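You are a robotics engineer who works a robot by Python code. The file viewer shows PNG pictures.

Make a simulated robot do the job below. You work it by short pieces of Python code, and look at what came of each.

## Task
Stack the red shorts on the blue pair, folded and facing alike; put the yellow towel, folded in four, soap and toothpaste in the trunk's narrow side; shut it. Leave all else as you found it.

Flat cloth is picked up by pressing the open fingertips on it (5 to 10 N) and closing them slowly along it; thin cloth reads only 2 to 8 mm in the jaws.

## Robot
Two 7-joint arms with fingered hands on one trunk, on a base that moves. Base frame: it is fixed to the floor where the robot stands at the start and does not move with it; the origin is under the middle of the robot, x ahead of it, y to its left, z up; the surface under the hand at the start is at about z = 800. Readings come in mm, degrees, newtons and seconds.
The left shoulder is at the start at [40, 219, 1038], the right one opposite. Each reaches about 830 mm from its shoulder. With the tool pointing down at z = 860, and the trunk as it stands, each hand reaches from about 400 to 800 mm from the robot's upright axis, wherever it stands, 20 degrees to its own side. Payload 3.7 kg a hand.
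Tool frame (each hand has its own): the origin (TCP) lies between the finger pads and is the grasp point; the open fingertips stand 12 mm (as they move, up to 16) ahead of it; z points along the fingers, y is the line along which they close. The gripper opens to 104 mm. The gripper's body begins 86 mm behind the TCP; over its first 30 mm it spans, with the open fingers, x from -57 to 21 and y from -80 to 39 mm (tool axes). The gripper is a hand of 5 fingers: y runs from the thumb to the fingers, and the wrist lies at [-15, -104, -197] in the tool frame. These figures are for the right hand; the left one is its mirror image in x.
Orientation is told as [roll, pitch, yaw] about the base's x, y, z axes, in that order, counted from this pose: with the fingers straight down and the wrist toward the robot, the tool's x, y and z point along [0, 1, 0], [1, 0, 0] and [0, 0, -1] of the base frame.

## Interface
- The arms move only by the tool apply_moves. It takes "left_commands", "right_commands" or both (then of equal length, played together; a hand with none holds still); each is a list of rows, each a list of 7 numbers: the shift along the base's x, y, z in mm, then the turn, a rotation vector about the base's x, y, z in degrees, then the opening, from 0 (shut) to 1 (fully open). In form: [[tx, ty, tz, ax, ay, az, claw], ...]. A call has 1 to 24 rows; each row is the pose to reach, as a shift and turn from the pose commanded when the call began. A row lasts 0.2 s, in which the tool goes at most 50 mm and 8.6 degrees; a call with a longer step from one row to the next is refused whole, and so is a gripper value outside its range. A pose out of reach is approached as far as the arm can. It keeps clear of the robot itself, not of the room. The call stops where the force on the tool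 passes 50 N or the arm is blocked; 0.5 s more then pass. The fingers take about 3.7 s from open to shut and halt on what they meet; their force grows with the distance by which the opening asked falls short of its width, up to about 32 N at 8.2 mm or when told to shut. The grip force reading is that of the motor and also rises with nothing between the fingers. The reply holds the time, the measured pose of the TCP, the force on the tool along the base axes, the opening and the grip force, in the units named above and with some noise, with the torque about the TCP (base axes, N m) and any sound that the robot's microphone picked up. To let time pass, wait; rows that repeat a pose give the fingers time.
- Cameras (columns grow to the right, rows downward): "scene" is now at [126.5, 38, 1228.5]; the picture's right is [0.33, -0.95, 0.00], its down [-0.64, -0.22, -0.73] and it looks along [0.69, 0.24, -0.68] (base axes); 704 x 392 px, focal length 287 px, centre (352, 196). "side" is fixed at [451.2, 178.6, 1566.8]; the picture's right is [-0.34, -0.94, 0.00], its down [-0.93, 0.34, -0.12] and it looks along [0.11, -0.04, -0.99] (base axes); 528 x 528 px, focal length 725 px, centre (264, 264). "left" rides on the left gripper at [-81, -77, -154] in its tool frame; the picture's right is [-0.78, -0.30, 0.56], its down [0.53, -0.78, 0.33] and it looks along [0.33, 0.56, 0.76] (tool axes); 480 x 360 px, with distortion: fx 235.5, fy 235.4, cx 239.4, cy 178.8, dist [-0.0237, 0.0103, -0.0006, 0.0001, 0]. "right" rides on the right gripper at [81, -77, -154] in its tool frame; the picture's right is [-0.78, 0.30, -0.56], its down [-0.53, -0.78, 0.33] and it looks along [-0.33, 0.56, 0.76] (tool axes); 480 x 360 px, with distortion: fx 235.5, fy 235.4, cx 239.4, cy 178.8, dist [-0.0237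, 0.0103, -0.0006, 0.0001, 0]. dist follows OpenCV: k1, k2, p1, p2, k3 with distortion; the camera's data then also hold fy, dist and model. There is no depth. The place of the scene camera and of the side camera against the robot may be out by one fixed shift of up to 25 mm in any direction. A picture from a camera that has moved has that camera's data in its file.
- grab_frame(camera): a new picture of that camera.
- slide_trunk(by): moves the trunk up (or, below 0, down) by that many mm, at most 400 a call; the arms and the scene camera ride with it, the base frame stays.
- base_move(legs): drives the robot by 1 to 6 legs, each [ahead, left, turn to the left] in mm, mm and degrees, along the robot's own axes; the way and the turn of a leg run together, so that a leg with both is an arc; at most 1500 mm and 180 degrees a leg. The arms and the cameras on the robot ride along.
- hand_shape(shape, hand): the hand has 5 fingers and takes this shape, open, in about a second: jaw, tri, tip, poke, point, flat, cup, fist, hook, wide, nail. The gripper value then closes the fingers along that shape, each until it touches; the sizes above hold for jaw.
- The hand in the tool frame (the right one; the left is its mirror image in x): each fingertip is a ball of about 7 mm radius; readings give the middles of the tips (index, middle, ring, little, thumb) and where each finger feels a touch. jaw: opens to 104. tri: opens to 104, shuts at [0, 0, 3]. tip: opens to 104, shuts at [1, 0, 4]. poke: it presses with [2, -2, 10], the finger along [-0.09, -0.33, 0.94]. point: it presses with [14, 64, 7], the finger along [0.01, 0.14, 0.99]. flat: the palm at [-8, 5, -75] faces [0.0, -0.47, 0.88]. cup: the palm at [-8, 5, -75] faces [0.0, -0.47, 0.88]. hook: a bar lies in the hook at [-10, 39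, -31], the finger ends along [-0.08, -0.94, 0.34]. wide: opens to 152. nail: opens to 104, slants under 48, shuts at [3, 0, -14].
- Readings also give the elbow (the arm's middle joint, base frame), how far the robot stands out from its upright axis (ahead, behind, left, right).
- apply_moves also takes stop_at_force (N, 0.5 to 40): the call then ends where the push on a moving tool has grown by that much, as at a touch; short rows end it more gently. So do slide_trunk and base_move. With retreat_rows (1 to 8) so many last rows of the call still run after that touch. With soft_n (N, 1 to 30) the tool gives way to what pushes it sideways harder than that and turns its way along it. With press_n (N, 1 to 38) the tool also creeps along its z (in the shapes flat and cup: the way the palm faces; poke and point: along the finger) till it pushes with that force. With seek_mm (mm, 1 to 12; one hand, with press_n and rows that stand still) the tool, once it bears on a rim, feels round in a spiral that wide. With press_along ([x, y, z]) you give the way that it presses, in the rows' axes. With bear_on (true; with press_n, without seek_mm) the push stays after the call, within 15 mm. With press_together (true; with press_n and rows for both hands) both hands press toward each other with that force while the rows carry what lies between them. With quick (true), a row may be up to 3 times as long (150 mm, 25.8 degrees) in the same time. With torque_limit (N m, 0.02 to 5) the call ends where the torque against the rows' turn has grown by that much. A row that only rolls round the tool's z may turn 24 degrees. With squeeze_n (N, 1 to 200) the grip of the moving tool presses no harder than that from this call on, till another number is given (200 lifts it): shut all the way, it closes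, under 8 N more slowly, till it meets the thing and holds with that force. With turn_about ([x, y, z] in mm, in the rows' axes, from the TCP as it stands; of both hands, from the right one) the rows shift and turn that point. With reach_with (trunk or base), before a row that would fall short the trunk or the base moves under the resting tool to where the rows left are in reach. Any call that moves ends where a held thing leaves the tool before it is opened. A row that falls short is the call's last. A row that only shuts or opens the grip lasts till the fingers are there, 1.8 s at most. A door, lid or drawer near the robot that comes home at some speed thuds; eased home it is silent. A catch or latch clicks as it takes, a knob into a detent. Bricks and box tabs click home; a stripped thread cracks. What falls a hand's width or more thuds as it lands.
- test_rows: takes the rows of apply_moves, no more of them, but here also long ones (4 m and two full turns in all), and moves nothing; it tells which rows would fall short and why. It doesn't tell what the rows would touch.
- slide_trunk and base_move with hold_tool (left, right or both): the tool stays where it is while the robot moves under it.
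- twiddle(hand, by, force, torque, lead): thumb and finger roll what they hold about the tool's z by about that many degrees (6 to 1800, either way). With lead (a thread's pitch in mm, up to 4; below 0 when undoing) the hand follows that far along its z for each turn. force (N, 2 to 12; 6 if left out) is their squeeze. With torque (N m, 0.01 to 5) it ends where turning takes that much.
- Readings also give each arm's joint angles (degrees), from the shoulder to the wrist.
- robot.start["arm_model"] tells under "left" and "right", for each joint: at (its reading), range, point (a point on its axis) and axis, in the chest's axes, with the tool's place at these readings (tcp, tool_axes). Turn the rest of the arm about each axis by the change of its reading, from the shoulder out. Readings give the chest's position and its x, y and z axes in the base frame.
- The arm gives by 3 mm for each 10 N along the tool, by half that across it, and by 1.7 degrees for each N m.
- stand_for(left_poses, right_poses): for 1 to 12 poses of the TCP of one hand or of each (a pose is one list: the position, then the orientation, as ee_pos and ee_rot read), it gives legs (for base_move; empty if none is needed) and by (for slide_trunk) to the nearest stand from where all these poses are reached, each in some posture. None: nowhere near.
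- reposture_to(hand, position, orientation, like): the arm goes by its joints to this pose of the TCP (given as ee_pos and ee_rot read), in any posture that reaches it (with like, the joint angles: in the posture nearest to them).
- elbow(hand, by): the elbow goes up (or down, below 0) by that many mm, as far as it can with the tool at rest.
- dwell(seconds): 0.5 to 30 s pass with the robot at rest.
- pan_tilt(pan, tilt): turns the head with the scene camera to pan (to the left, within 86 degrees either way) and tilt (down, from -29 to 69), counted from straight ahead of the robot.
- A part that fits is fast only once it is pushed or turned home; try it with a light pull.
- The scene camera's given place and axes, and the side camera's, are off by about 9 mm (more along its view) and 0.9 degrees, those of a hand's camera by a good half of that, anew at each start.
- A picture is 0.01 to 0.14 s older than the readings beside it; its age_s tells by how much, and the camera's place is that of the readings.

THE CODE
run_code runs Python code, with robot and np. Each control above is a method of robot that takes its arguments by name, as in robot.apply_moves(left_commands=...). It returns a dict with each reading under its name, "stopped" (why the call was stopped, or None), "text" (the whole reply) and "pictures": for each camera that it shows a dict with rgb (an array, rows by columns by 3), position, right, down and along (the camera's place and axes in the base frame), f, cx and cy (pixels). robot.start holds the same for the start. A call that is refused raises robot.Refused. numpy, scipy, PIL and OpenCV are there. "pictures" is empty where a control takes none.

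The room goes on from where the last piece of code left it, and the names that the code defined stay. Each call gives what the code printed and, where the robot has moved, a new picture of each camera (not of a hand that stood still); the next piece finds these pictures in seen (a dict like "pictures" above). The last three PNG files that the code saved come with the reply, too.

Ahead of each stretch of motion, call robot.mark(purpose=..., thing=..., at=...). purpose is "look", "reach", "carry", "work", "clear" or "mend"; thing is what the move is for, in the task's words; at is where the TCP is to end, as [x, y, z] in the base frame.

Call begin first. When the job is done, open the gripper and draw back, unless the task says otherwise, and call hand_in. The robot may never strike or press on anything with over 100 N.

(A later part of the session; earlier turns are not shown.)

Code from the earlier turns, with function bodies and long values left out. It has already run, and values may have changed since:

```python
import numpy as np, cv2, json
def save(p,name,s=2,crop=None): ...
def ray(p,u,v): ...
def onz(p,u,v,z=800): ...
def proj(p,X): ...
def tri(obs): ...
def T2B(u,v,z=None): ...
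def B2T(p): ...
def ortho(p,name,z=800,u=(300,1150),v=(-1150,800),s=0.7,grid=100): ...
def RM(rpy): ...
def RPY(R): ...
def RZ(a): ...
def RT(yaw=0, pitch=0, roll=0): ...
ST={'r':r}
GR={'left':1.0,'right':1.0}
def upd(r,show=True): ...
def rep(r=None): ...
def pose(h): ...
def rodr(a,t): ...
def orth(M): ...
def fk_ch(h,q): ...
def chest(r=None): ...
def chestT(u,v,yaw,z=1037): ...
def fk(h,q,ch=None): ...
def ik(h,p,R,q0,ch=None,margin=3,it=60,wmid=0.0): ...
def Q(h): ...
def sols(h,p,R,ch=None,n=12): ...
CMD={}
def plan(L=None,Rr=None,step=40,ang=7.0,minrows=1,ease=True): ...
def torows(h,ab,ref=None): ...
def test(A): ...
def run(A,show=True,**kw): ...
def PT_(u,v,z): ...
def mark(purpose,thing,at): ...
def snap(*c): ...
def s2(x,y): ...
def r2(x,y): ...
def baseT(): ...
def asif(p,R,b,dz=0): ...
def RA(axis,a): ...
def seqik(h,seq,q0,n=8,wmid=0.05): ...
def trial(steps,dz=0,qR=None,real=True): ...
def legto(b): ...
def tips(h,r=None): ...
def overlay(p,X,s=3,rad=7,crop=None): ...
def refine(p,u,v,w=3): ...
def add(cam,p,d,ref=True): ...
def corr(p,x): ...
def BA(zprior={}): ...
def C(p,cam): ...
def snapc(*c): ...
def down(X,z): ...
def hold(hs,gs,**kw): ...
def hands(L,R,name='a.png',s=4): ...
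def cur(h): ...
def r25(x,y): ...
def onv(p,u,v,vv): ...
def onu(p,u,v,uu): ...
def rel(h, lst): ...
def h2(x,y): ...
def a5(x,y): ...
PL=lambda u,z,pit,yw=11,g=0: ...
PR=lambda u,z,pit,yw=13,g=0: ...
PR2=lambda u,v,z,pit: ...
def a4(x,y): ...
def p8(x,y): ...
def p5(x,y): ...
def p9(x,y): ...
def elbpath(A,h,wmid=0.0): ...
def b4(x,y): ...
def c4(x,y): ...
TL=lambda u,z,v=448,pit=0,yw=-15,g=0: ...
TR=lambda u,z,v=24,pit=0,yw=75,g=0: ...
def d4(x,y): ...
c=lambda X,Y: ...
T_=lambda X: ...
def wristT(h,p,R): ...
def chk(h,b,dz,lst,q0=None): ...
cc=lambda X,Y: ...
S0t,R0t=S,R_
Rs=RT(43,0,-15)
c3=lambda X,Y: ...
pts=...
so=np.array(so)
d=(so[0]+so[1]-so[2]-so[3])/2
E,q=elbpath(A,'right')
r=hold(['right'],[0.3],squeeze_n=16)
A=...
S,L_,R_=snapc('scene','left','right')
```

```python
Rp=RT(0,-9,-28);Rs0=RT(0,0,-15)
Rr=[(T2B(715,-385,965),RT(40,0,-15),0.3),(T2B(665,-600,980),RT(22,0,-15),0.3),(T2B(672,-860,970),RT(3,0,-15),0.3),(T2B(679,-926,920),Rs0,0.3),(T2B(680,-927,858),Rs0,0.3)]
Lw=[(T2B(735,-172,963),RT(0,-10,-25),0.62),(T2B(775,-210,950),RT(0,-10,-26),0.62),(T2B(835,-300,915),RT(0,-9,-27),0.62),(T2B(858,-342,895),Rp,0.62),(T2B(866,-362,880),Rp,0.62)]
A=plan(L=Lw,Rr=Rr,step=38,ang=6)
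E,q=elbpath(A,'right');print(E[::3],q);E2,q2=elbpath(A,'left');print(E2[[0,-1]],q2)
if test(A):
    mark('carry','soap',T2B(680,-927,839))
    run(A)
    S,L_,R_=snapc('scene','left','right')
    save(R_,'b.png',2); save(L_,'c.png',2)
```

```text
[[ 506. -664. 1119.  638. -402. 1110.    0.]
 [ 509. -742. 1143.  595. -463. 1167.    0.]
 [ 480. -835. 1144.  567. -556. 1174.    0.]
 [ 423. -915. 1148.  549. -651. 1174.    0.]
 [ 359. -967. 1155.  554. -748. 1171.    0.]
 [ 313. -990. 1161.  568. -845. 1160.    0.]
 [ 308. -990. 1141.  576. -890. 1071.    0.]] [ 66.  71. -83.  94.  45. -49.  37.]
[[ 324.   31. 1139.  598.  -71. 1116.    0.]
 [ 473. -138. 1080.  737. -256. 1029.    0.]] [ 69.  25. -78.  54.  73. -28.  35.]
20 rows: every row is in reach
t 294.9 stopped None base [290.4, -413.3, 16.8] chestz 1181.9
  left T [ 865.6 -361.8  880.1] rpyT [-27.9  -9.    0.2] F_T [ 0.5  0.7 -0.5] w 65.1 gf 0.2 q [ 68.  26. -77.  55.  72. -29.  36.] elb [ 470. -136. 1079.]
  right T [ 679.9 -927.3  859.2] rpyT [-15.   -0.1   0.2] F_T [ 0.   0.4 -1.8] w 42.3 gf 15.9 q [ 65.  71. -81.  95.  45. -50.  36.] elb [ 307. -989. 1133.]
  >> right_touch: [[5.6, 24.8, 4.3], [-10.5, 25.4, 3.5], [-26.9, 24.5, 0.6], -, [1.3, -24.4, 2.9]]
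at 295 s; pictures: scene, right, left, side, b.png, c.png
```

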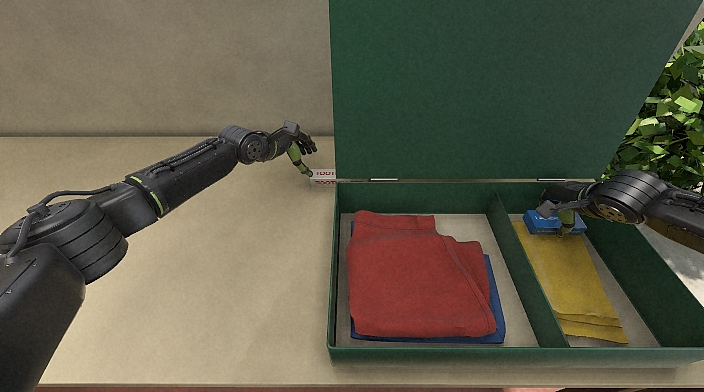

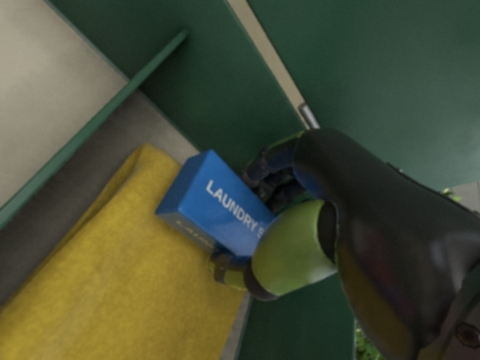

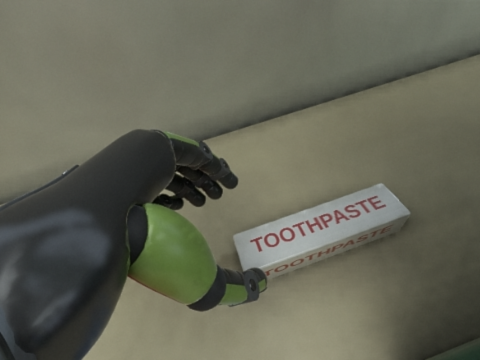

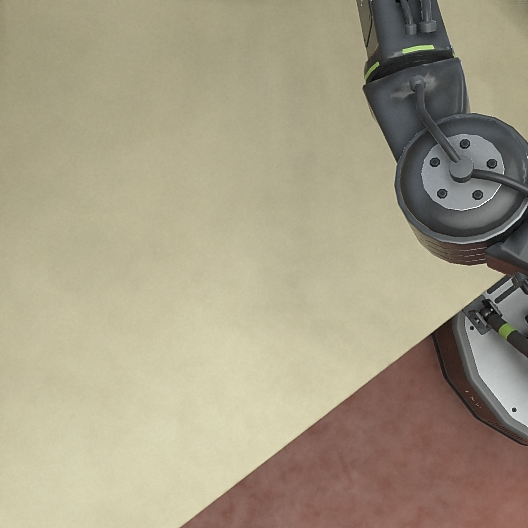

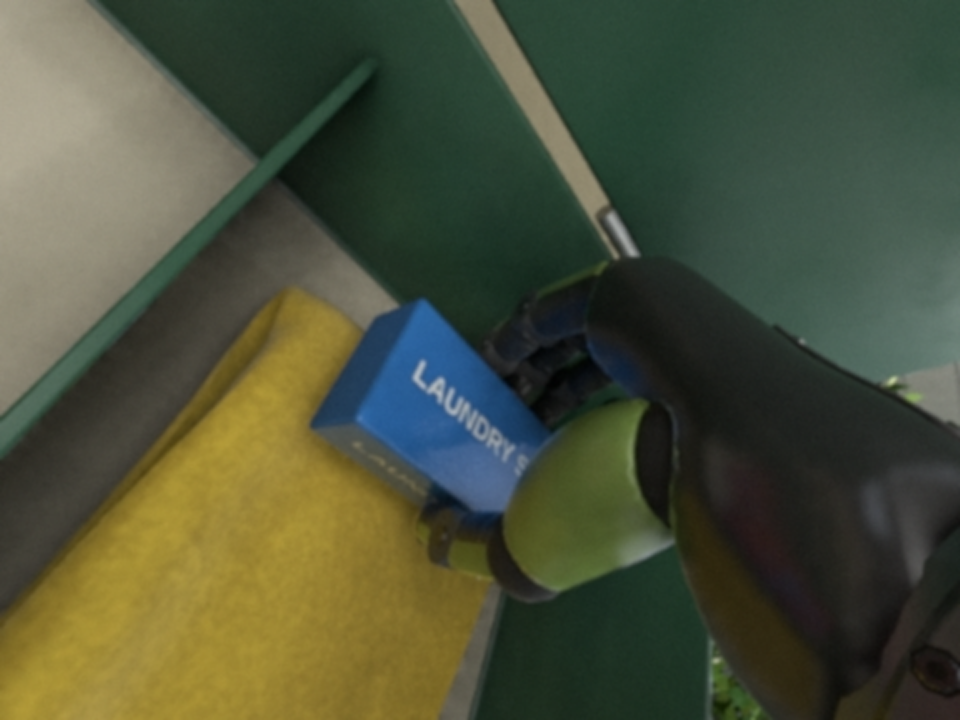

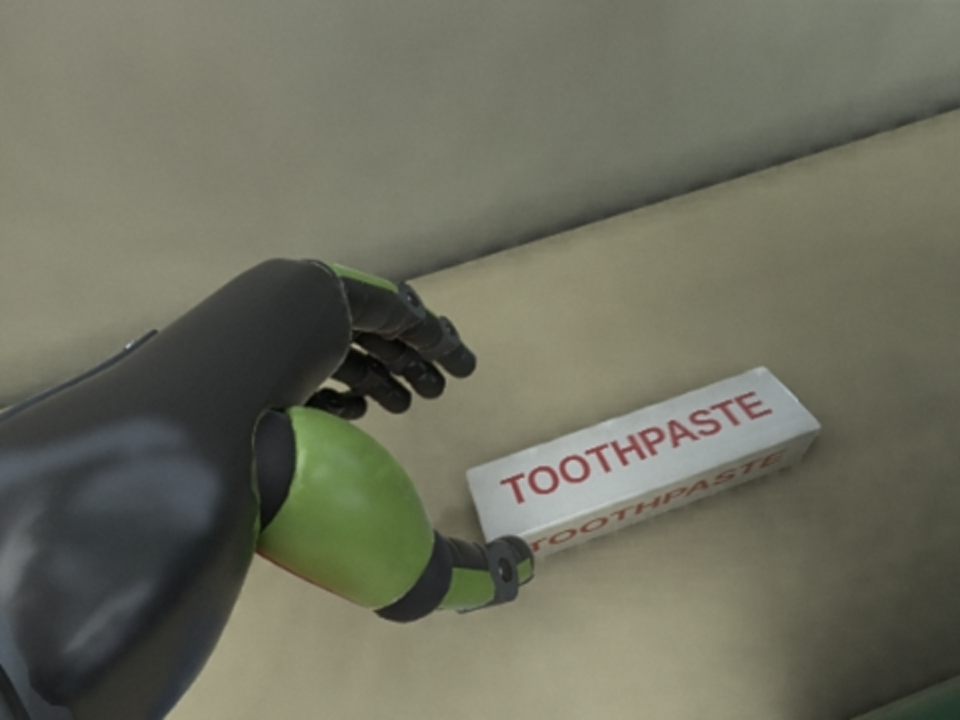

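```python
print('paste top L',[T_(onz(L_,*h2(*p),830)) for p in [(467,470),(488,545),(821,428),(764,367)]],'bottom',T_(onz(L_,*h2(540,556),801)),T_(onz(L_,*h2(800,462),801)))
print('cam',T_(L_['position']), T_(onu(S,301,128,760)) if False else onu(S,300,128,762).round(), 'lid edge',onz(S,335,181,918))
r=robot.apply_moves(right_commands=rel('right',[(0,0,-3.0*k,.3) for k in range(1,10)]),stop_at_force=3.0);ST['r']=r;CMD.pop('right',None);rep()
S,R_=snapc('scene','right');save(S,'a.png',5,crop=(220,90,400,220))
```

```text
paste top L [array([ 889., -356.,  830.]), array([ 850., -355.,  830.]), array([ 849., -517.,  830.]), array([ 889., -518.,  830.])] bottom [ 848. -377.  801.] [ 848. -516.  801.]
cam [ 768. -363. 1034.] [ 762. -378. 1048.] lid edge [ 846.2 -203.4  918. ]
t 297.1 stopped stopped in row 9 (right hand): the force on the tool changed by as much as was asked; the commanded pose now lies on the row's line, as far along as the tool got base [290.4, -413.3, 16.8] chestz 1182.8
  left T [ 865.6 -362.   879.7] rpyT [-27.9  -8.9   0.2] F_T [ 0.7  0.6 -0.5] w 65.1 gf 0.1 q [ 68.  26. -77.  55.  72. -29.  36.] elb [ 470. -136. 1080.]
  right T [ 680.2 -926.6  840. ] rpyT [-15.    0.    0.2] F_T [ 1.2 -0.4  1. ] w 42.3 gf 16.0 q [ 64.  70. -84.  93.  43. -47.  38.] elb [ 311. -987. 1129.]
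  >> right_touch: [[5.8, 24.8, 3.8], [-10.4, 25.0, 3.9], [-27.2, 24.2, 0.1], -, [0.2, -24.6, 2.8]]
at 297 s; pictures: scene, right, side, a.png
```

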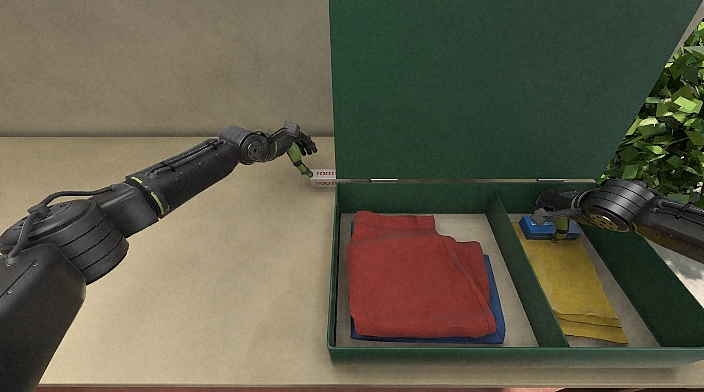

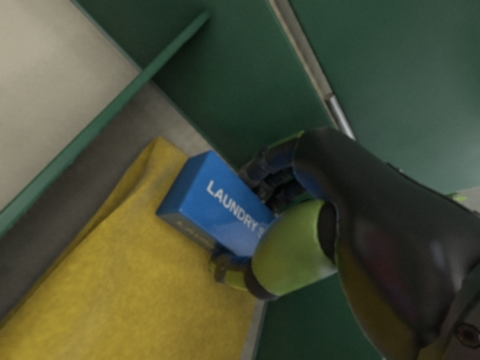

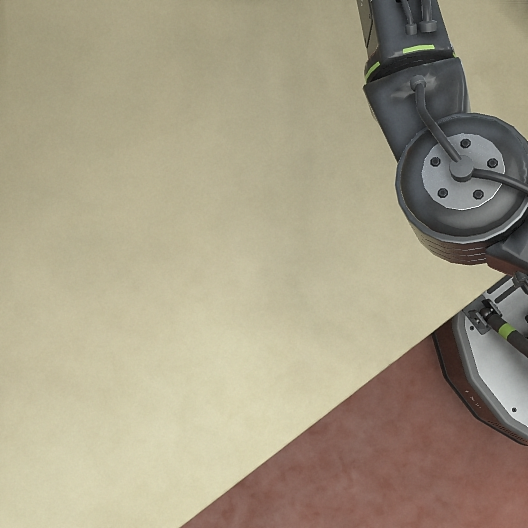

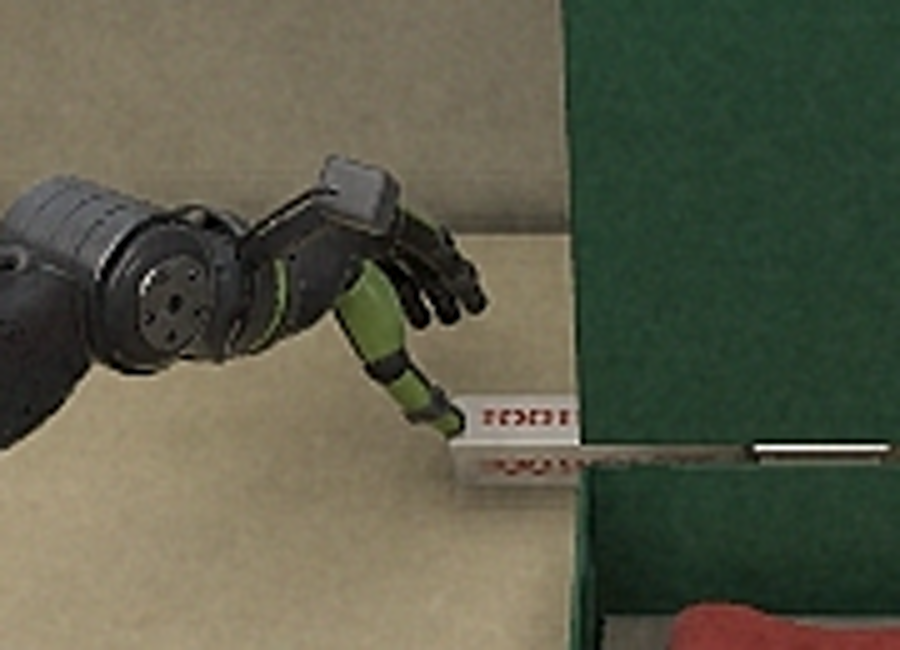

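```python
rep();print(baseT(),GR)
Rp=RT(0,-9,-28)
H=np.array([762.,913.]);LL=347
def lidpose(a,v,pitch,dep=18,yaw=0):
    a=np.radians(a);r_=LL-dep
    return ((round(H[0]-r_*np.cos(a)),v,round(H[1]+r_*np.sin(a))),RT(yaw,pitch))
for b2 in [(125,-780,0),(170,-750,0)]:
    print(b2)
    ls=[((869,-398,820),Rp),((850,-320,890),Rp),((640,-330,985),RT(-25,-9,-28))]
    qL=chk('left',baseT(),0,ls)
    chk('left',b2,0,[((590,-760,990),RT(-60,-9,-28)),((570,-905,960),RT(-88,-9,-28)),((570,-905,841),RT(-88,-9,-28))],qL)
    for vv in (-900,-990):
        chk('right',b2,0,[((600,vv,1150),RT(0,-30)),((800,vv,1300),RT(0,-35)),lidpose(103,vv,-35),lidpose(70,vv,-40),lidpose(35,vv,-45),lidpose(3,vv,-48,8),((380,vv,915),RT(0,-48))])
```

```text
t 297.1 stopped stopped in row 9 (right hand): the force on the tool changed by as much as was asked; the commanded pose now lies on the row's line, as far along as the tool got base [290.4, -413.3, 16.8] chestz 1182.8
  left T [ 865.6 -362.   879.7] rpyT [-27.9  -8.9   0.2] F_T [ 0.7  0.6 -0.5] w 65.1 gf 0.1 q [ 68.  26. -77.  55.  72. -29.  36.] elb [ 470. -136. 1080.]
  right T [ 680.2 -926.6  840. ] rpyT [-15.    0.    0.2] F_T [ 1.2 -0.4  1. ] w 42.3 gf 16.0 q [ 64.  70. -84.  93.  43. -47.  38.] elb [ 311. -987. 1129.]
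  >> right_touch: [[5.8, 24.8, 3.8], [-10.4, 25.0, 3.9], [-27.2, 24.2, 0.1], -, [0.2, -24.6, 2.8]]
(np.float64(157.71144819617143), np.float64(-479.8709713119416), np.float64(-0.09999999999999787)) {'left': 0.62, 'right': 0.3}
(125, -780, 0)
   l (869, -398, 820) [ 60.  15. -66.  41.  69. -26.  25.] 0 0 elb [ 471. -196. 1038.] wr [ 740. -292.  969.]
   l (850, -320, 890) [ 60.  30. -58.  61.  67. -37.  28.] 0 0 elb [ 445. -114. 1050.] wr [ 721. -214. 1039.]
   l (640, -330, 985) [ 51.  59. -50. 110.  84. -49.  22.] 0 0 elb [ 343.    3. 1083.] wr [ 568. -179. 1134.]
   l (590, -760, 990) [ 60.  32. -53.  91.  99. -68.  -8.] 0 0 elb [ 410. -406. 1055.] wr [ 617. -596. 1139.]
   l (570, -905, 960) [ 68.   1. -61.  57. 105. -79. -34.] 0 0 elb [ 462. -571. 1073.] wr [ 671. -773. 1109.]
   l (570, -905, 841) [ 59.  -3. -63.  42. 102. -75. -50.] 0 0 elb [ 440. -597. 1030.] wr [ 671. -773.  990.]
   r (600, -900, 1150) [ 95.  43. -75. 134.  38. -97.  81.] 0 0 elb [  407. -1203.  1209.] wr [ 411. -915. 1269.]
   r (800, -900, 1300) [109.  27. -77.  79.  45. -69.  55.] 0 0 elb [  438. -1127.  1279.] wr [ 601. -916. 1402.]
   r (836, -900, 1234) [ 98.  26. -74.  76.  36. -65.  55.] 0 0 elb [  454. -1119.  1229.] wr [ 637. -916. 1336.]
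   r (649, -900, 1222) [102.  42. -77. 126.  34. -89.  78.] 0 0 elb [  404. -1199.  1240.] wr [ 442. -915. 1306.]
   r (492, -900, 1102) [ 123.   11. -118.  141.   40. -112.  134.] 77 9 elb [  433. -1044.  1346.] wr [ 336. -829. 1172.]
   r (423, -900, 931) [ 111.  -17. -144.  141.   41. -112.  169.] 80 13 elb [ 449. -893. 1276.] wr [ 283. -845. 1039.]
   r (380, -900, 915) [ 108.  -20. -144.  141.   43. -112.  169.] 99 17 elb [ 449. -880. 1258.] wr [ 268. -842. 1030.]
   r (600, -990, 1150) [ 85.  62. -63. 137.  41. -85.  69.] 0 0 elb [  327. -1272.  1177.] wr [  411. -1005.  1269.]
   r (800, -990, 1300) [104.  38. -69.  81.  47. -67.  44.] 0 0 elb [  418. -1178.  1251.] wr [  601. -1006.  1402.]
   r (836, -990, 1234) [ 95.  36. -68.  79.  40. -60.  45.] 0 0 elb [  429. -1172.  1211.] wr [  637. -1006.  1336.]
   r (649, -990, 1222) [ 94.  59. -66. 128.  37. -79.  67.] 0 0 elb [  343. -1261.  1201.] wr [  442. -1005.  1306.]
   r (492, -990, 1102) [102.  77. -97. 141.  24. -60.  81.] 111 10 elb [  253. -1304.  1198.] wr [  400. -1050.  1206.]
   r (423, -990, 931) [  23.   66. -103.  141.  -77.  -92.  107.] 27 4 elb [  215. -1282.  1047.] wr [  208. -1007.   945.]
   r (380, -990, 915) [ -0.  67. -90. 141. -88. -90. 106.] 19 3 elb [  163. -1282.  1039.] wr [  161. -1006.   940.]
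(170, -750, 0)
   l (869, -398, 820) [ 60.  15. -66.  41.  69. -26.  25.] 0 0 elb [ 471. -196. 1038.] wr [ 740. -292.  969.]
   l (850, -320, 890) [ 60.  30. -58.  61.  67. -37.  28.] 0 0 elb [ 445. -114. 1050.] wr [ 721. -214. 1039.]
   l (640, -330, 985) [ 51.  59. -50. 110.  84. -49.  22.] 0 0 elb [ 343.    3. 1083.] wr [ 568. -179. 1134.]
   l (590, -760, 990) [ 59.  33. -56. 102.  94. -63.   2.] 0 0 elb [ 450. -372. 1050.] wr [ 617. -596. 1139.]
   l (570, -905, 960) [ 66.   2. -64.  68. 103. -73. -25.] 0 0 elb [ 501. -539. 1060.] wr [ 671. -773. 1109.]
   l (570, -905, 841) [ 56.  -1. -67.  56. 100. -69. -40.] 0 0 elb [ 475. -556. 1012.] wr [ 671. -773.  990.]
   r (600, -900, 1150) [  93.   49.  -68.  141.   44. -101.   80.] 12 1 elb [  432. -1195.  1203.] wr [ 424. -911. 1278.]
   r (800, -900, 1300) [111.  36. -77.  92.  48. -73.  58.] 0 0 elb [  458. -1141.  1280.] wr [ 601. -916. 1402.]
   r (836, -900, 1234) [100.  35. -75.  91.  38. -68.  59.] 0 0 elb [  474. -1137.  1232.] wr [ 637. -916. 1336.]
   r (649, -900, 1222) [107.  51. -78. 135.  39. -90.  80.] 0 0 elb [  414. -1202.  1250.] wr [ 442. -915. 1306.]
   r (492, -900, 1102) [ 133.   -4. -119.  141.   61. -112.  151.] 110 14 elb [ 447. -929. 1389.] wr [ 345. -769. 1165.]
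   r (423, -900, 931) [ 109.  -20. -144.  141.   46. -112.  169.] 115 18 elb [ 492. -850. 1264.] wr [ 316. -812. 1032.]
   r (380, -900, 915) [ 105.  -20. -144.  141.   46. -112.  169.] 135 21 elb [ 497. -850. 1243.] wr [ 305. -812. 1025.]
   r (600, -990, 1150) [ 90.  73. -64. 141.  51. -80.  67.] 14 2 elb [  319. -1267.  1191.] wr [  427. -1009.  1280.]
   r (800, -990, 1300) [105.  47. -69.  93.  51. -70.  46.] 0 0 elb [  431. -1188.  1247.] wr [  601. -1006.  1402.]
   r (836, -990, 1234) [ 95.  46. -69.  91.  43. -63.  48.] 0 0 elb [  441. -1185.  1211.] wr [  637. -1006.  1336.]
   r (649, -990, 1222) [ 95.  69. -65. 136.  43. -77.  67.] 0 0 elb [  337. -1259.  1203.] wr [  442. -1005.  1306.]
   r (492, -990, 1102) [ 167.  140. -137.  141.   67.  -58.    4.] 116 15 elb [  170. -1182.   950.] wr [  369. -1150.  1163.]
   r (423, -990, 931) [ 108.  144. -144.  141.  161.   -5. -112.] 85 15 elb [  -24. -1165.  1089.] wr [  258. -1133.  1011.]
   r (380, -990, 915) [ 104.  144. -144.  141.  161.   -6. -113.] 92 18 elb [  -30. -1165.  1108.] wr [  244. -1133.  1008.]
at 297 s; pictures: none, as the robot has not moved
```

```python
for b2 in [(130,-780,0)]:
    print(b2)
    q=chk('left',b2,0,[((590,-760,990),RT(-60,-9,-28)),((570,-905,960),RT(-88,-9,-28)),((570,-905,841),RT(-88,-9,-28))],qL)
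    for yaws in [(-10,-25,-35,-35,-30),(-10,-30,-45,-45,-45)]:
        vv=-485
        chk('left',b2,0,[((570,-890,980),RT(-80,-9,-24)),((680,-650,1200),RT(-35,-25,-8)),((800,vv,1300),RT(yaws[0],-35)),lidpose(103,vv,-35,18,yaws[0]),lidpose(75,vv,-40,18,yaws[1]),lidpose(50,vv,-44,18,yaws[2]),lidpose(25,vv,-46,18,yaws[3]),lidpose(3,vv,-48,8,yaws[4]),((385,vv+15,915),RT(yaws[4],-48))],q)
        print()
```

```text
(130, -780, 0)
   l (590, -760, 990) [ 59.  32. -53.  92.  99. -68.  -7.] 0 0 elb [ 413. -403. 1054.] wr [ 617. -596. 1139.]
   l (570, -905, 960) [ 67.   2. -62.  59. 105. -79. -33.] 0 0 elb [ 466. -567. 1071.] wr [ 671. -773. 1109.]
   l (570, -905, 841) [ 59.  -2. -63.  45. 102. -75. -49.] 0 0 elb [ 443. -592. 1027.] wr [ 671. -773.  990.]
   l (570, -890, 980) [ 67.  10. -62.  75. 100. -71. -20.] 0 0 elb [ 462. -522. 1068.] wr [ 640. -746. 1136.]
   l (680, -650, 1200) [ 82.  47. -50. 101.  81. -63.  17.] 0 0 elb [ 395. -338. 1165.] wr [ 560. -515. 1331.]
   l (800, -485, 1300) [ 96.  46. -54.  76.  63. -60.  17.] 0 0 elb [ 398. -343. 1218.] wr [ 608. -437. 1402.]
   l (836, -485, 1234) [ 88.  45. -55.  73.  60. -51.  16.] 0 0 elb [ 406. -349. 1188.] wr [ 644. -437. 1336.]
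   l (677, -485, 1231) [ 74.  73. -45. 107.  83. -43.  11.] 0 0 elb [ 274. -261. 1170.] wr [ 497. -385. 1315.]
   l (551, -485, 1165) [ 84. 103. -74. 128. 130. -19. -33.] 0 0 elb [ 115. -248. 1196.] wr [ 387. -352. 1234.]
   l (464, -485, 1052) [ 120.  130. -123.  138.  129.  -27.  -57.] 0 0 elb [   9. -306. 1081.] wr [ 298. -350. 1114.]
   l (423, -485, 931) [ 118.  144. -144.  132.  144.  -28.  -99.] 7 1 elb [ -44. -364. 1053.] wr [ 243. -359.  993.]
   l (385, -470, 915) [ 109.  144. -144.  128.  161.  -34. -119.] 3 1 elb [ -62. -364. 1087.] wr [ 208. -346.  974.]

   l (570, -890, 980) [ 67.  10. -62.  75. 100. -71. -20.] 0 0 elb [ 462. -522. 1068.] wr [ 640. -746. 1136.]
   l (680, -650, 1200) [ 82.  47. -50. 101.  81. -63.  17.] 0 0 elb [ 395. -338. 1165.] wr [ 560. -515. 1331.]
   l (800, -485, 1300) [ 96.  46. -54.  76.  63. -60.  17.] 0 0 elb [ 398. -343. 1218.] wr [ 608. -437. 1402.]
   l (836, -485, 1234) [ 88.  45. -55.  73.  60. -51.  16.] 0 0 elb [ 406. -349. 1188.] wr [ 644. -437. 1336.]
   l (677, -485, 1231) [ 72.  72. -42. 104.  93. -44.  -1.] 0 0 elb [ 278. -263. 1165.] wr [ 506. -369. 1315.]
   l (551, -485, 1165) [ 86. 100. -76. 119. 152. -30. -57.] 0 0 elb [ 133. -245. 1192.] wr [ 412. -325. 1234.]
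   l (464, -485, 1052) [ 126.  126. -126.  131.  138.  -39.  -66.] 0 0 elb [  35. -295. 1072.] wr [ 324. -323. 1114.]
   l (423, -485, 931) [ 130.  142. -144.  122.  137.  -49.  -91.] 0 0 elb [  -8. -356. 1017.] wr [ 281. -322.  985.]
   l (385, -470, 915) [ 122.  144. -142.  120.  144.  -53. -101.] 0 0 elb [ -36. -364. 1041.] wr [ 243. -307.  969.]
at 297 s; pictures: none, as the robot has not moved
```

```python
mark('clear','soap',T2B(676,-927,950))
hold(['right'],[0.57]);rep()
Rr=[(T2B(680,-925,875),Rs0,0.57),(T2B(672,-920,960),RT(0,-5,-10),0.55)]
Lw=[(T2B(869,-385,850),Rp,0.62),(T2B(869,-397,821),Rp,0.6)]
A=plan(L=Lw,Rr=Rr,step=20,ang=4)
if test(A):
    mark('reach','toothpaste',Lw[-1][0])
    run(A,stop_at_force=8)
    print([T_(t) for t in tips('left')])
    S,L_,R_=snapc('scene','left','right')
    save(S,'a.png',2); save(R_,'b.png',2); save(L_,'c.png',2)
```

```text
t 298.2 stopped None base [290.4, -413.3, 16.8] chestz 1182.8
  left T [ 865.5 -361.7  879.9] rpyT [-27.9  -9.    0.2] F_T [ 0.8  0.4 -0.6] w 65.1 gf 0.0 q [ 68.  26. -77.  55.  72. -29.  36.] elb [ 470. -136. 1080.]
  right T [ 679.9 -926.7  839.6] rpyT [-15.    0.    0.2] F_T [ 0.7 -0.1  0. ] w 60.0 gf 0.0 q [ 64.  70. -84.  93.  43. -47.  39.] elb [ 311. -987. 1129.]
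8 rows: every row is in reach
t 303.7 stopped None base [290.4, -413.3, 16.8] chestz 1182.8
  left T [ 869.4 -397.5  820.9] rpyT [-27.9  -9.    0.1] F_T [0.2 0.  0. ] w 62.1 gf 0.1 q [ 64.  17. -76.  42.  73. -23.  30.] elb [ 475. -186. 1051.]
  right T [ 671.4 -920.8  959.8] rpyT [-9.8 -5.   0.1] F_T [0.2 0.1 0.1] w 57.6 gf 0.1 q [ 72.  79. -76. 104.  56. -54.  32.] elb [  273. -1004.  1163.]
[array([ 907., -405.,  827.]), array([ 908., -389.,  818.]), array([ 910., -373.,  815.]), array([ 913., -355.,  819.]), array([ 830., -398.,  812.])]
at 304 s; pictures: scene, right, left, side, a.png, b.png, c.png
```

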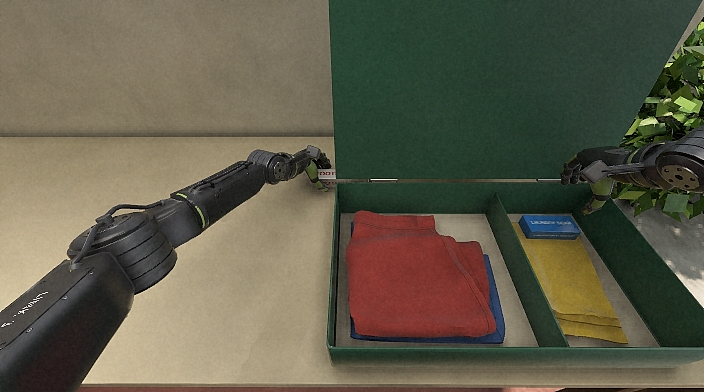

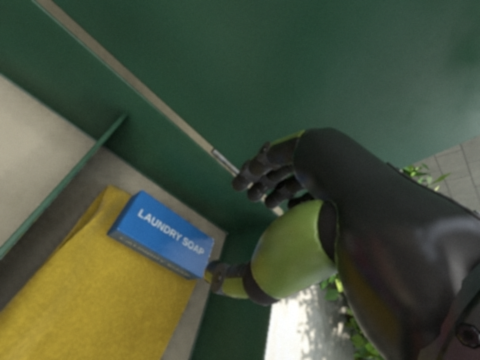

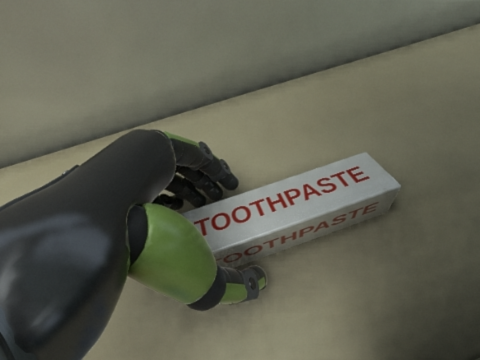

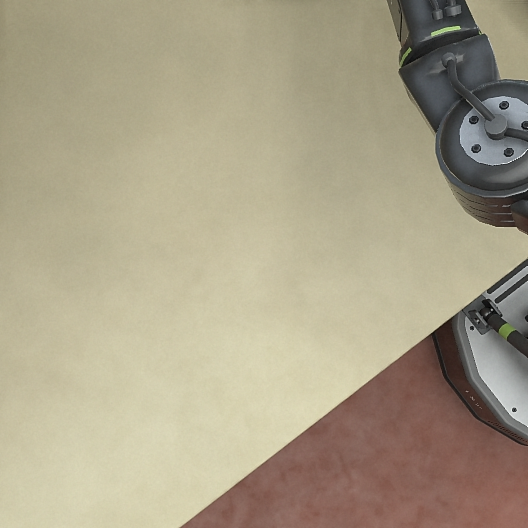

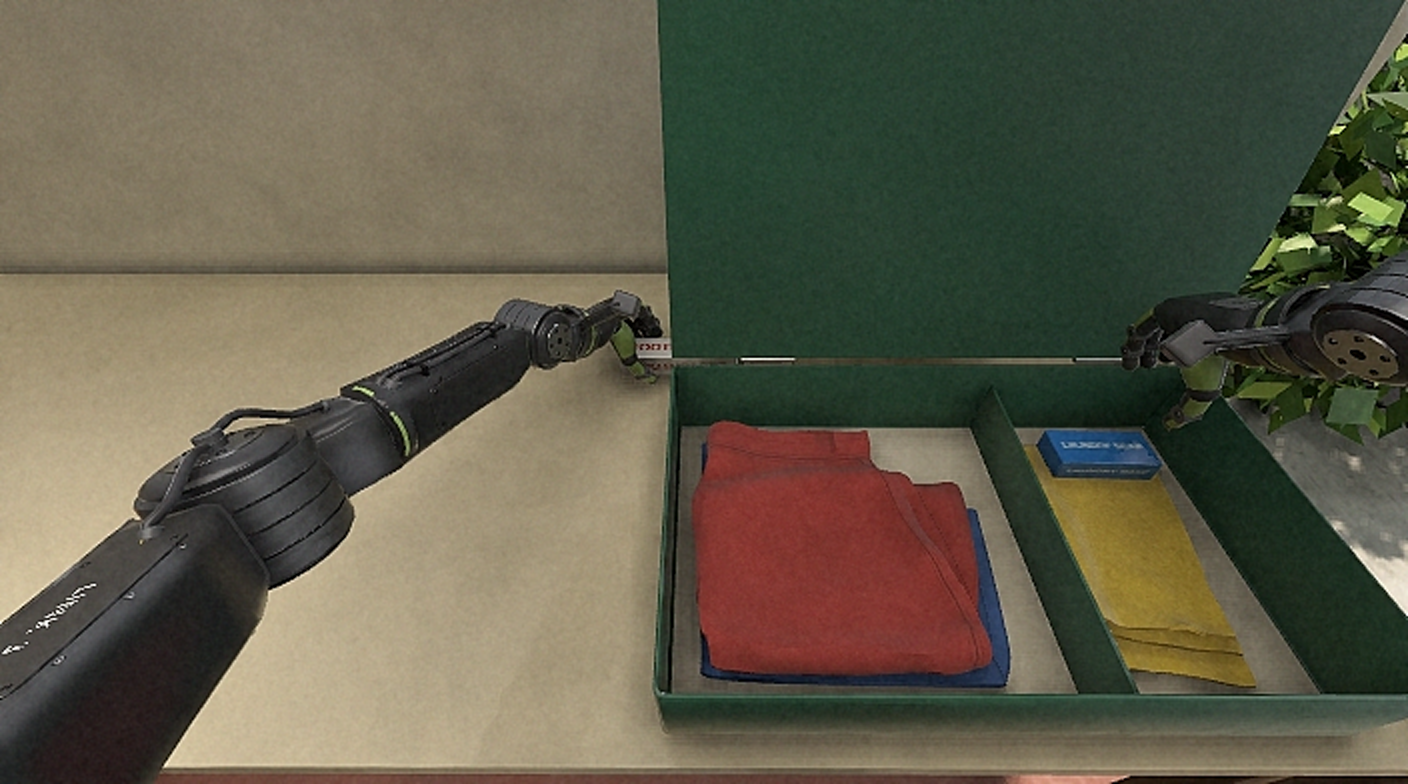

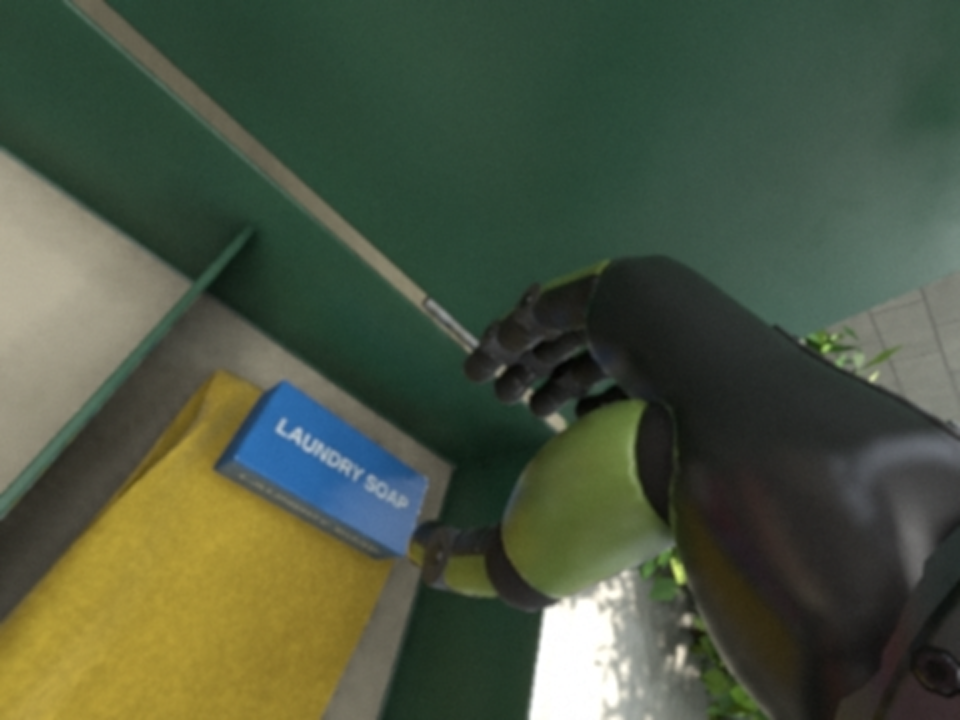

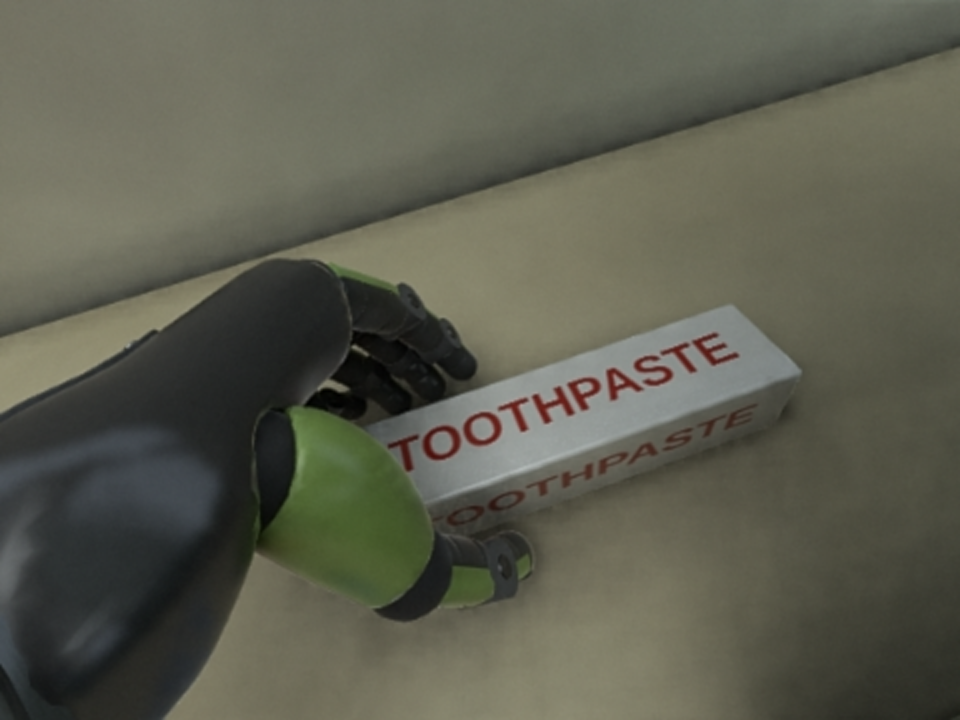

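```python
mark('reach','toothpaste',T2B(869,-397,821))
r=hold(['left'],[0.22],squeeze_n=20);rep()
if 30<r['left_grip_width']<44:
    mark('carry','toothpaste',T2B(570,-905,842))
    A=plan(L=[(T2B(868,-392,842),Rp,0.22),(T2B(862,-345,872),Rp,0.22)],step=18)
    run(A)
S,L_=snapc('scene','left')
save(L_,'c.png',2)
```

```text
t 305.0 stopped None base [290.4, -413.3, 16.8] chestz 1182.8
  left T [ 869.4 -397.3  820.4] rpyT [-27.8  -8.9   0.1] F_T [0.1 0.2 0.1] w 33.9 gf 19.8 q [ 64.  17. -76.  42.  73. -23.  30.] elb [ 475. -186. 1051.]
  right T [ 671.7 -920.6  959.6] rpyT [-9.8 -4.9  0.1] F_T [0. 0. 0.] w 57.6 gf 0.0 q [ 72.  79. -76. 104.  56. -54.  32.] elb [  273. -1004.  1163.]
  >> left_touch: [[-5.7, 20.1, 3.4], [11.7, 18.4, 3.6], [27.2, 17.3, -1.2], [41.0, 16.9, -12.8], [-1.7, -21.3, 2.8]]
t 306.7 stopped None base [290.4, -413.3, 16.8] chestz 1182.5
  left T [ 861.4 -344.   873.4] rpyT [-28.2  -8.9  -0.3] F_T [ 0.1  0.1 -1.1] w 33.6 gf 20.0 q [ 67.  28. -76.  55.  76. -28.  31.] elb [ 463. -126. 1075.]
  right T [ 671.8 -920.6  959.9] rpyT [-9.8 -5.   0.1] F_T [-0.2  0.2  0.1] w 57.6 gf 0.0 q [ 72.  79. -76. 104.  56. -54.  32.] elb [  273. -1004.  1163.]
  >> left_touch: [[-5.8, 20.6, 3.7], [10.7, 18.5, 3.2], [27.2, 17.2, -1.2], [41.2, 16.6, -13.1], [-0.5, -20.4, 3.1]]
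at 307 s; pictures: scene, left, side, c.png
```

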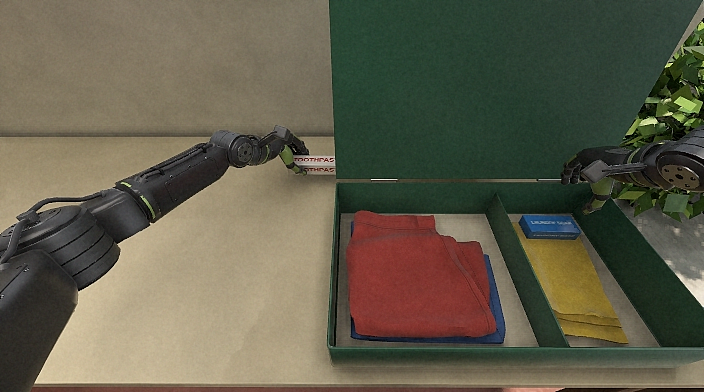

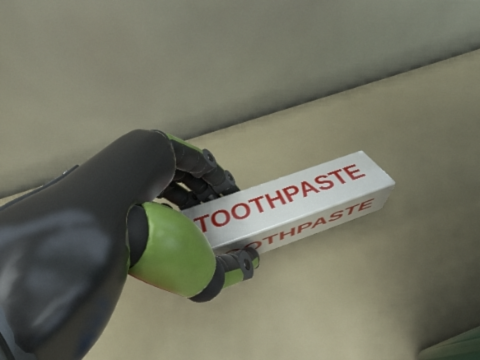

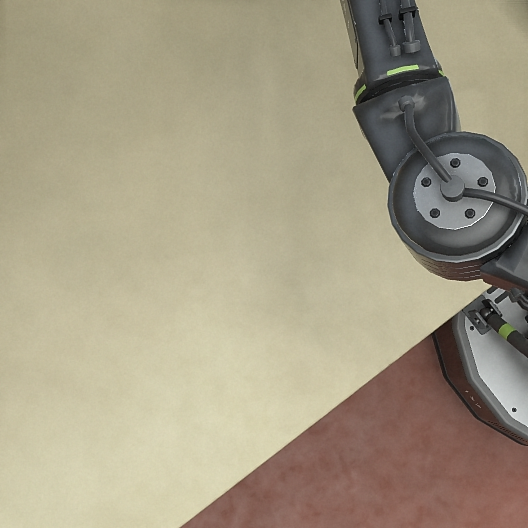

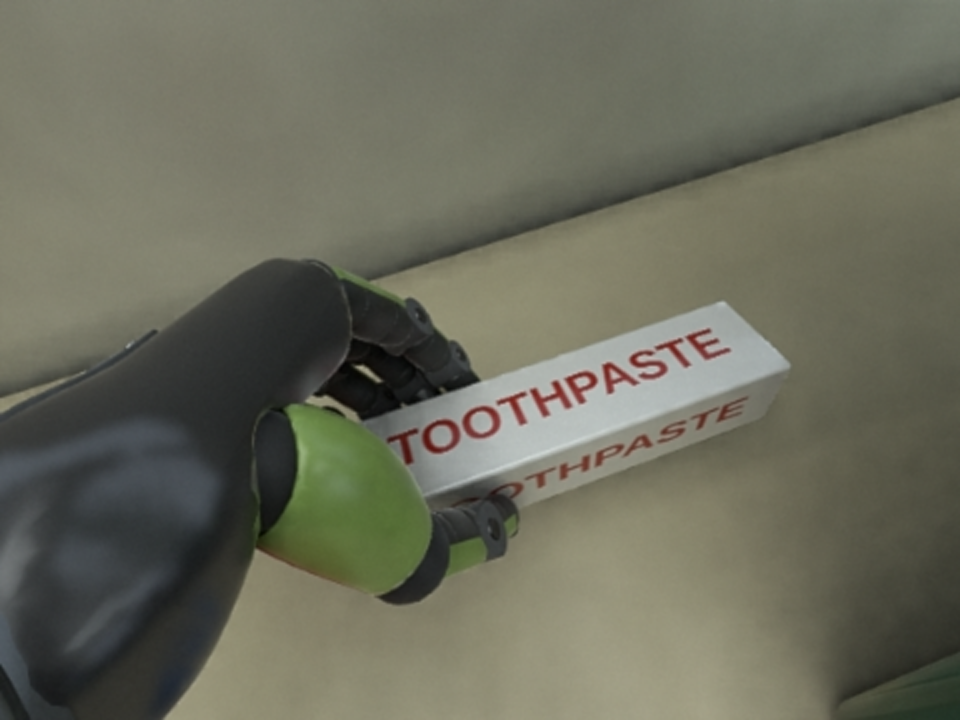

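```python
Lw=[(T2B(848,-282,905),RT(-2,-9,-28),0.22),(T2B(770,-255,965),RT(-12,-9,-28),0.22),(T2B(665,-325,995),RT(-35,-9,-28),0.22),(T2B(618,-460,995),RT(-60,-9,-28),0.22)]
Rr=[(T2B(668,-895,1030),RT(0,-12,-7),0.53),(T2B(672,-840,1130),RT(0,-22,-4),0.5),(T2B(715,-720,1270),RT(0,-31,0),0.47),(T2B(805,-590,1325),RT(0,-35,0),0.45)]
A=plan(L=Lw,Rr=Rr,step=38,ang=6)
E,q=elbpath(A,'right');print(E[::4],q);E2,q2=elbpath(A,'left');print(E2[::4],q2)
if test(A):
    mark('carry','toothpaste',T2B(570,-905,842))
    run(A)
    S,L_,R_=snapc('scene','left','right')
    save(R_,'b.png',2); save(L_,'c.png',2)
```

```text
[[  271. -1007.  1164.   544.  -899.  1159.     0.]
 [  268. -1009.  1180.   504.  -853.  1258.     0.]
 [  351.  -976.  1203.   512.  -780.  1352.     0.]
 [  441.  -891.  1248.   555.  -675.  1412.     0.]] [106.  25. -66.  82.  42. -78.  51.]
[[ 461. -121. 1078.  733. -219. 1028.    0.]
 [ 403.  -31. 1108.  678. -135. 1103.    0.]
 [ 366.    0. 1119.  628. -131. 1138.    0.]
 [ 405.  -33. 1108.  633. -215. 1144.    0.]] [ 70.  37. -68.  92. 109. -58.  -9.]
16 rows: every row is in reach
t 311.0 stopped None base [290.4, -413.3, 16.8] chestz 1182.4
  left T [ 619.  -460.2  994.2] rpyT [-28.2  -9.2 -59.6] F_T [-1.   0.1 -0.9] w 32.4 gf 20.1 q [ 70.  37. -68.  93. 108. -58.  -8.] elb [ 445.  -82. 1098.]
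  right T [ 805.  -590.3 1324. ] rpyT [ -0.2 -34.8  -0.1] F_T [-0.1  0.1  0.6] w 46.5 gf 0.0 q [106.  26. -67.  83.  42. -79.  52.] elb [ 475. -818. 1273.]
  >> left_touch: [[-7.3, 18.8, 3.2], [11.9, 18.2, 2.3], [28.2, 16.8, 0.4], [40.6, 17.9, -12.1], [1.0, -20.8, 2.8]]
at 311 s; pictures: scene, right, left, side, b.png, c.png
```

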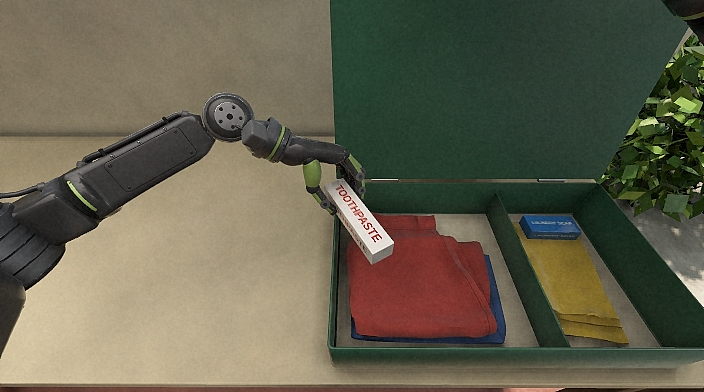

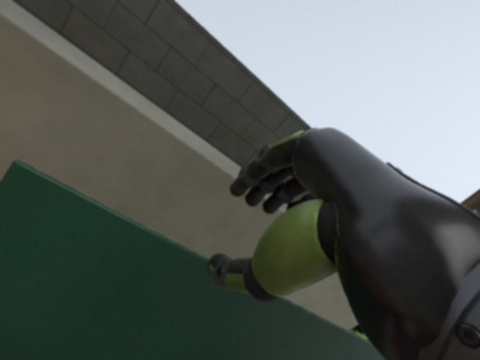

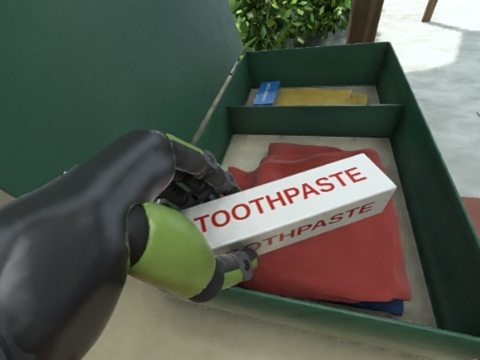

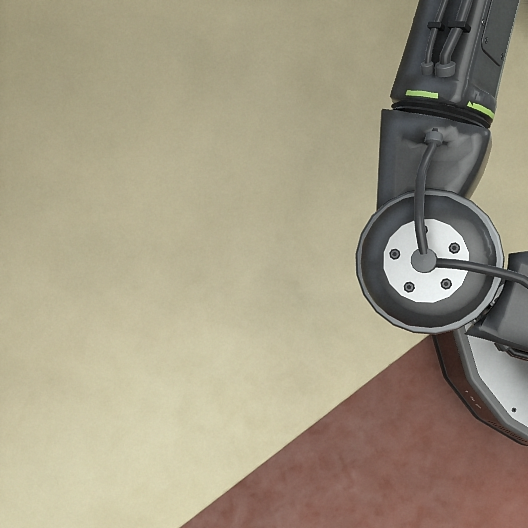

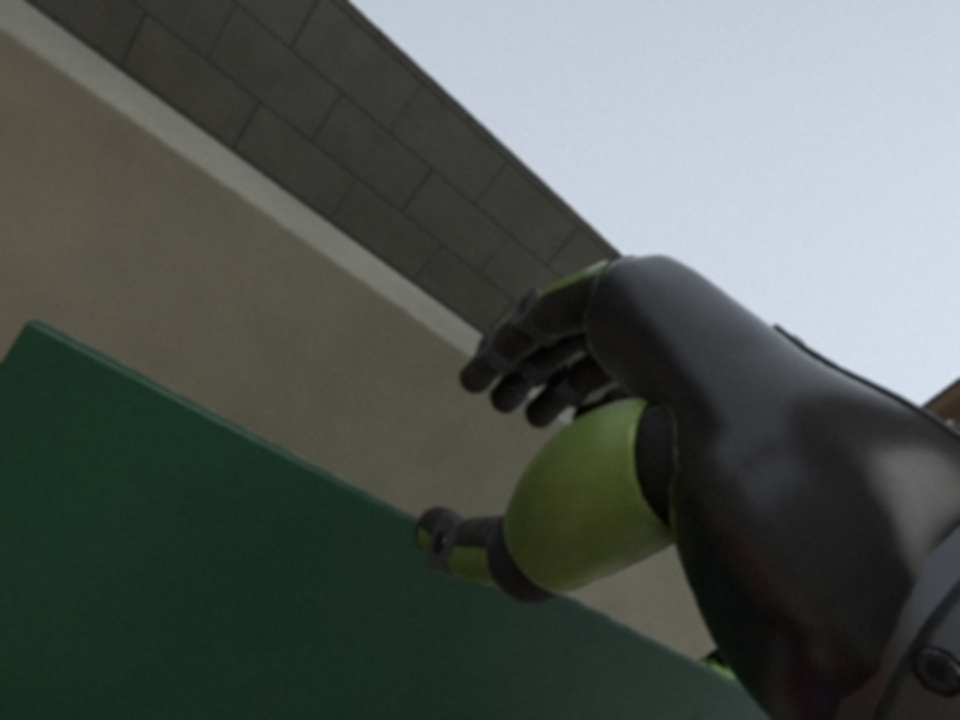

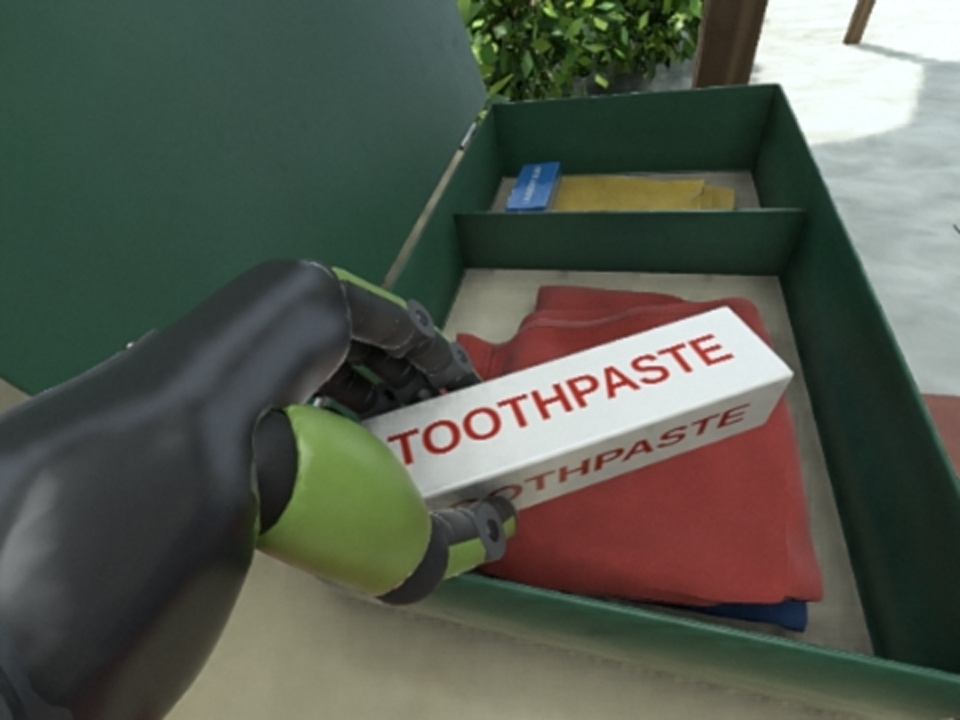

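```python
X,e=tri([(S0t,331.2,22.3),(R_,*h2(29,324))]);print('lid top-left',T_(X),e, onv(R_,*h2(29,324),-440).round(), 'outer',onv(R_,*h2(34,320),-440).round())
print('post',T_(onz(L_,*h2(697,88),0)), [onv(L_,*h2(x,40),-1280).round() for x in (702,760)])
Rlid1=R_
b=(135,-780,0)
mark('carry','toothpaste',T2B(596,-760,994))
r=robot.base_move(legs=[legto(b)]);ST['r']=r;CMD.clear();rep();print(baseT())
S,L_,R_=snapc('scene','left','right')
save(S,'a.png',2); save(R_,'b.png',2); save(L_,'c.png',2)
```

```text
lid top-left [ 836. -440. 1256.] [1.1, 2.8] [ 834. -440. 1259.] outer [ 836. -440. 1260.]
post [  240. -3597.     0.] [array([  481., -1280.,   895.]), array([  398., -1280.,   887.])]
t 313.6 stopped None base [356.1, -704.7, 17.2] chestz 1182.6
  left T [ 596.5 -759.6  994. ] rpyT [-28.1  -9.2 -59.4] F_T [-0.6 -0.  -0.8] w 31.8 gf 20.2 q [ 70.  37. -68.  93. 108. -58.  -8.] elb [ 422. -380. 1098.]
  right T [ 783.4 -888.6 1324. ] rpyT [ -0.2 -34.8   0.1] F_T [-0.2  0.4  0.4] w 46.5 gf 0.1 q [106.  26. -67.  83.  42. -79.  52.] elb [  454. -1117.  1273.]
  >> left_touch: [[-7.1, 19.6, 4.4], [9.9, 17.8, 3.4], [26.6, 16.5, 0.0], [41.0, 17.0, -11.8], [0.1, -20.8, 2.4]]
(np.float64(135.8634814542255), np.float64(-777.7855838257337), np.float64(0.3000000000000007))
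at 314 s; pictures: scene, right, left, side, a.png, b.png, c.png
```

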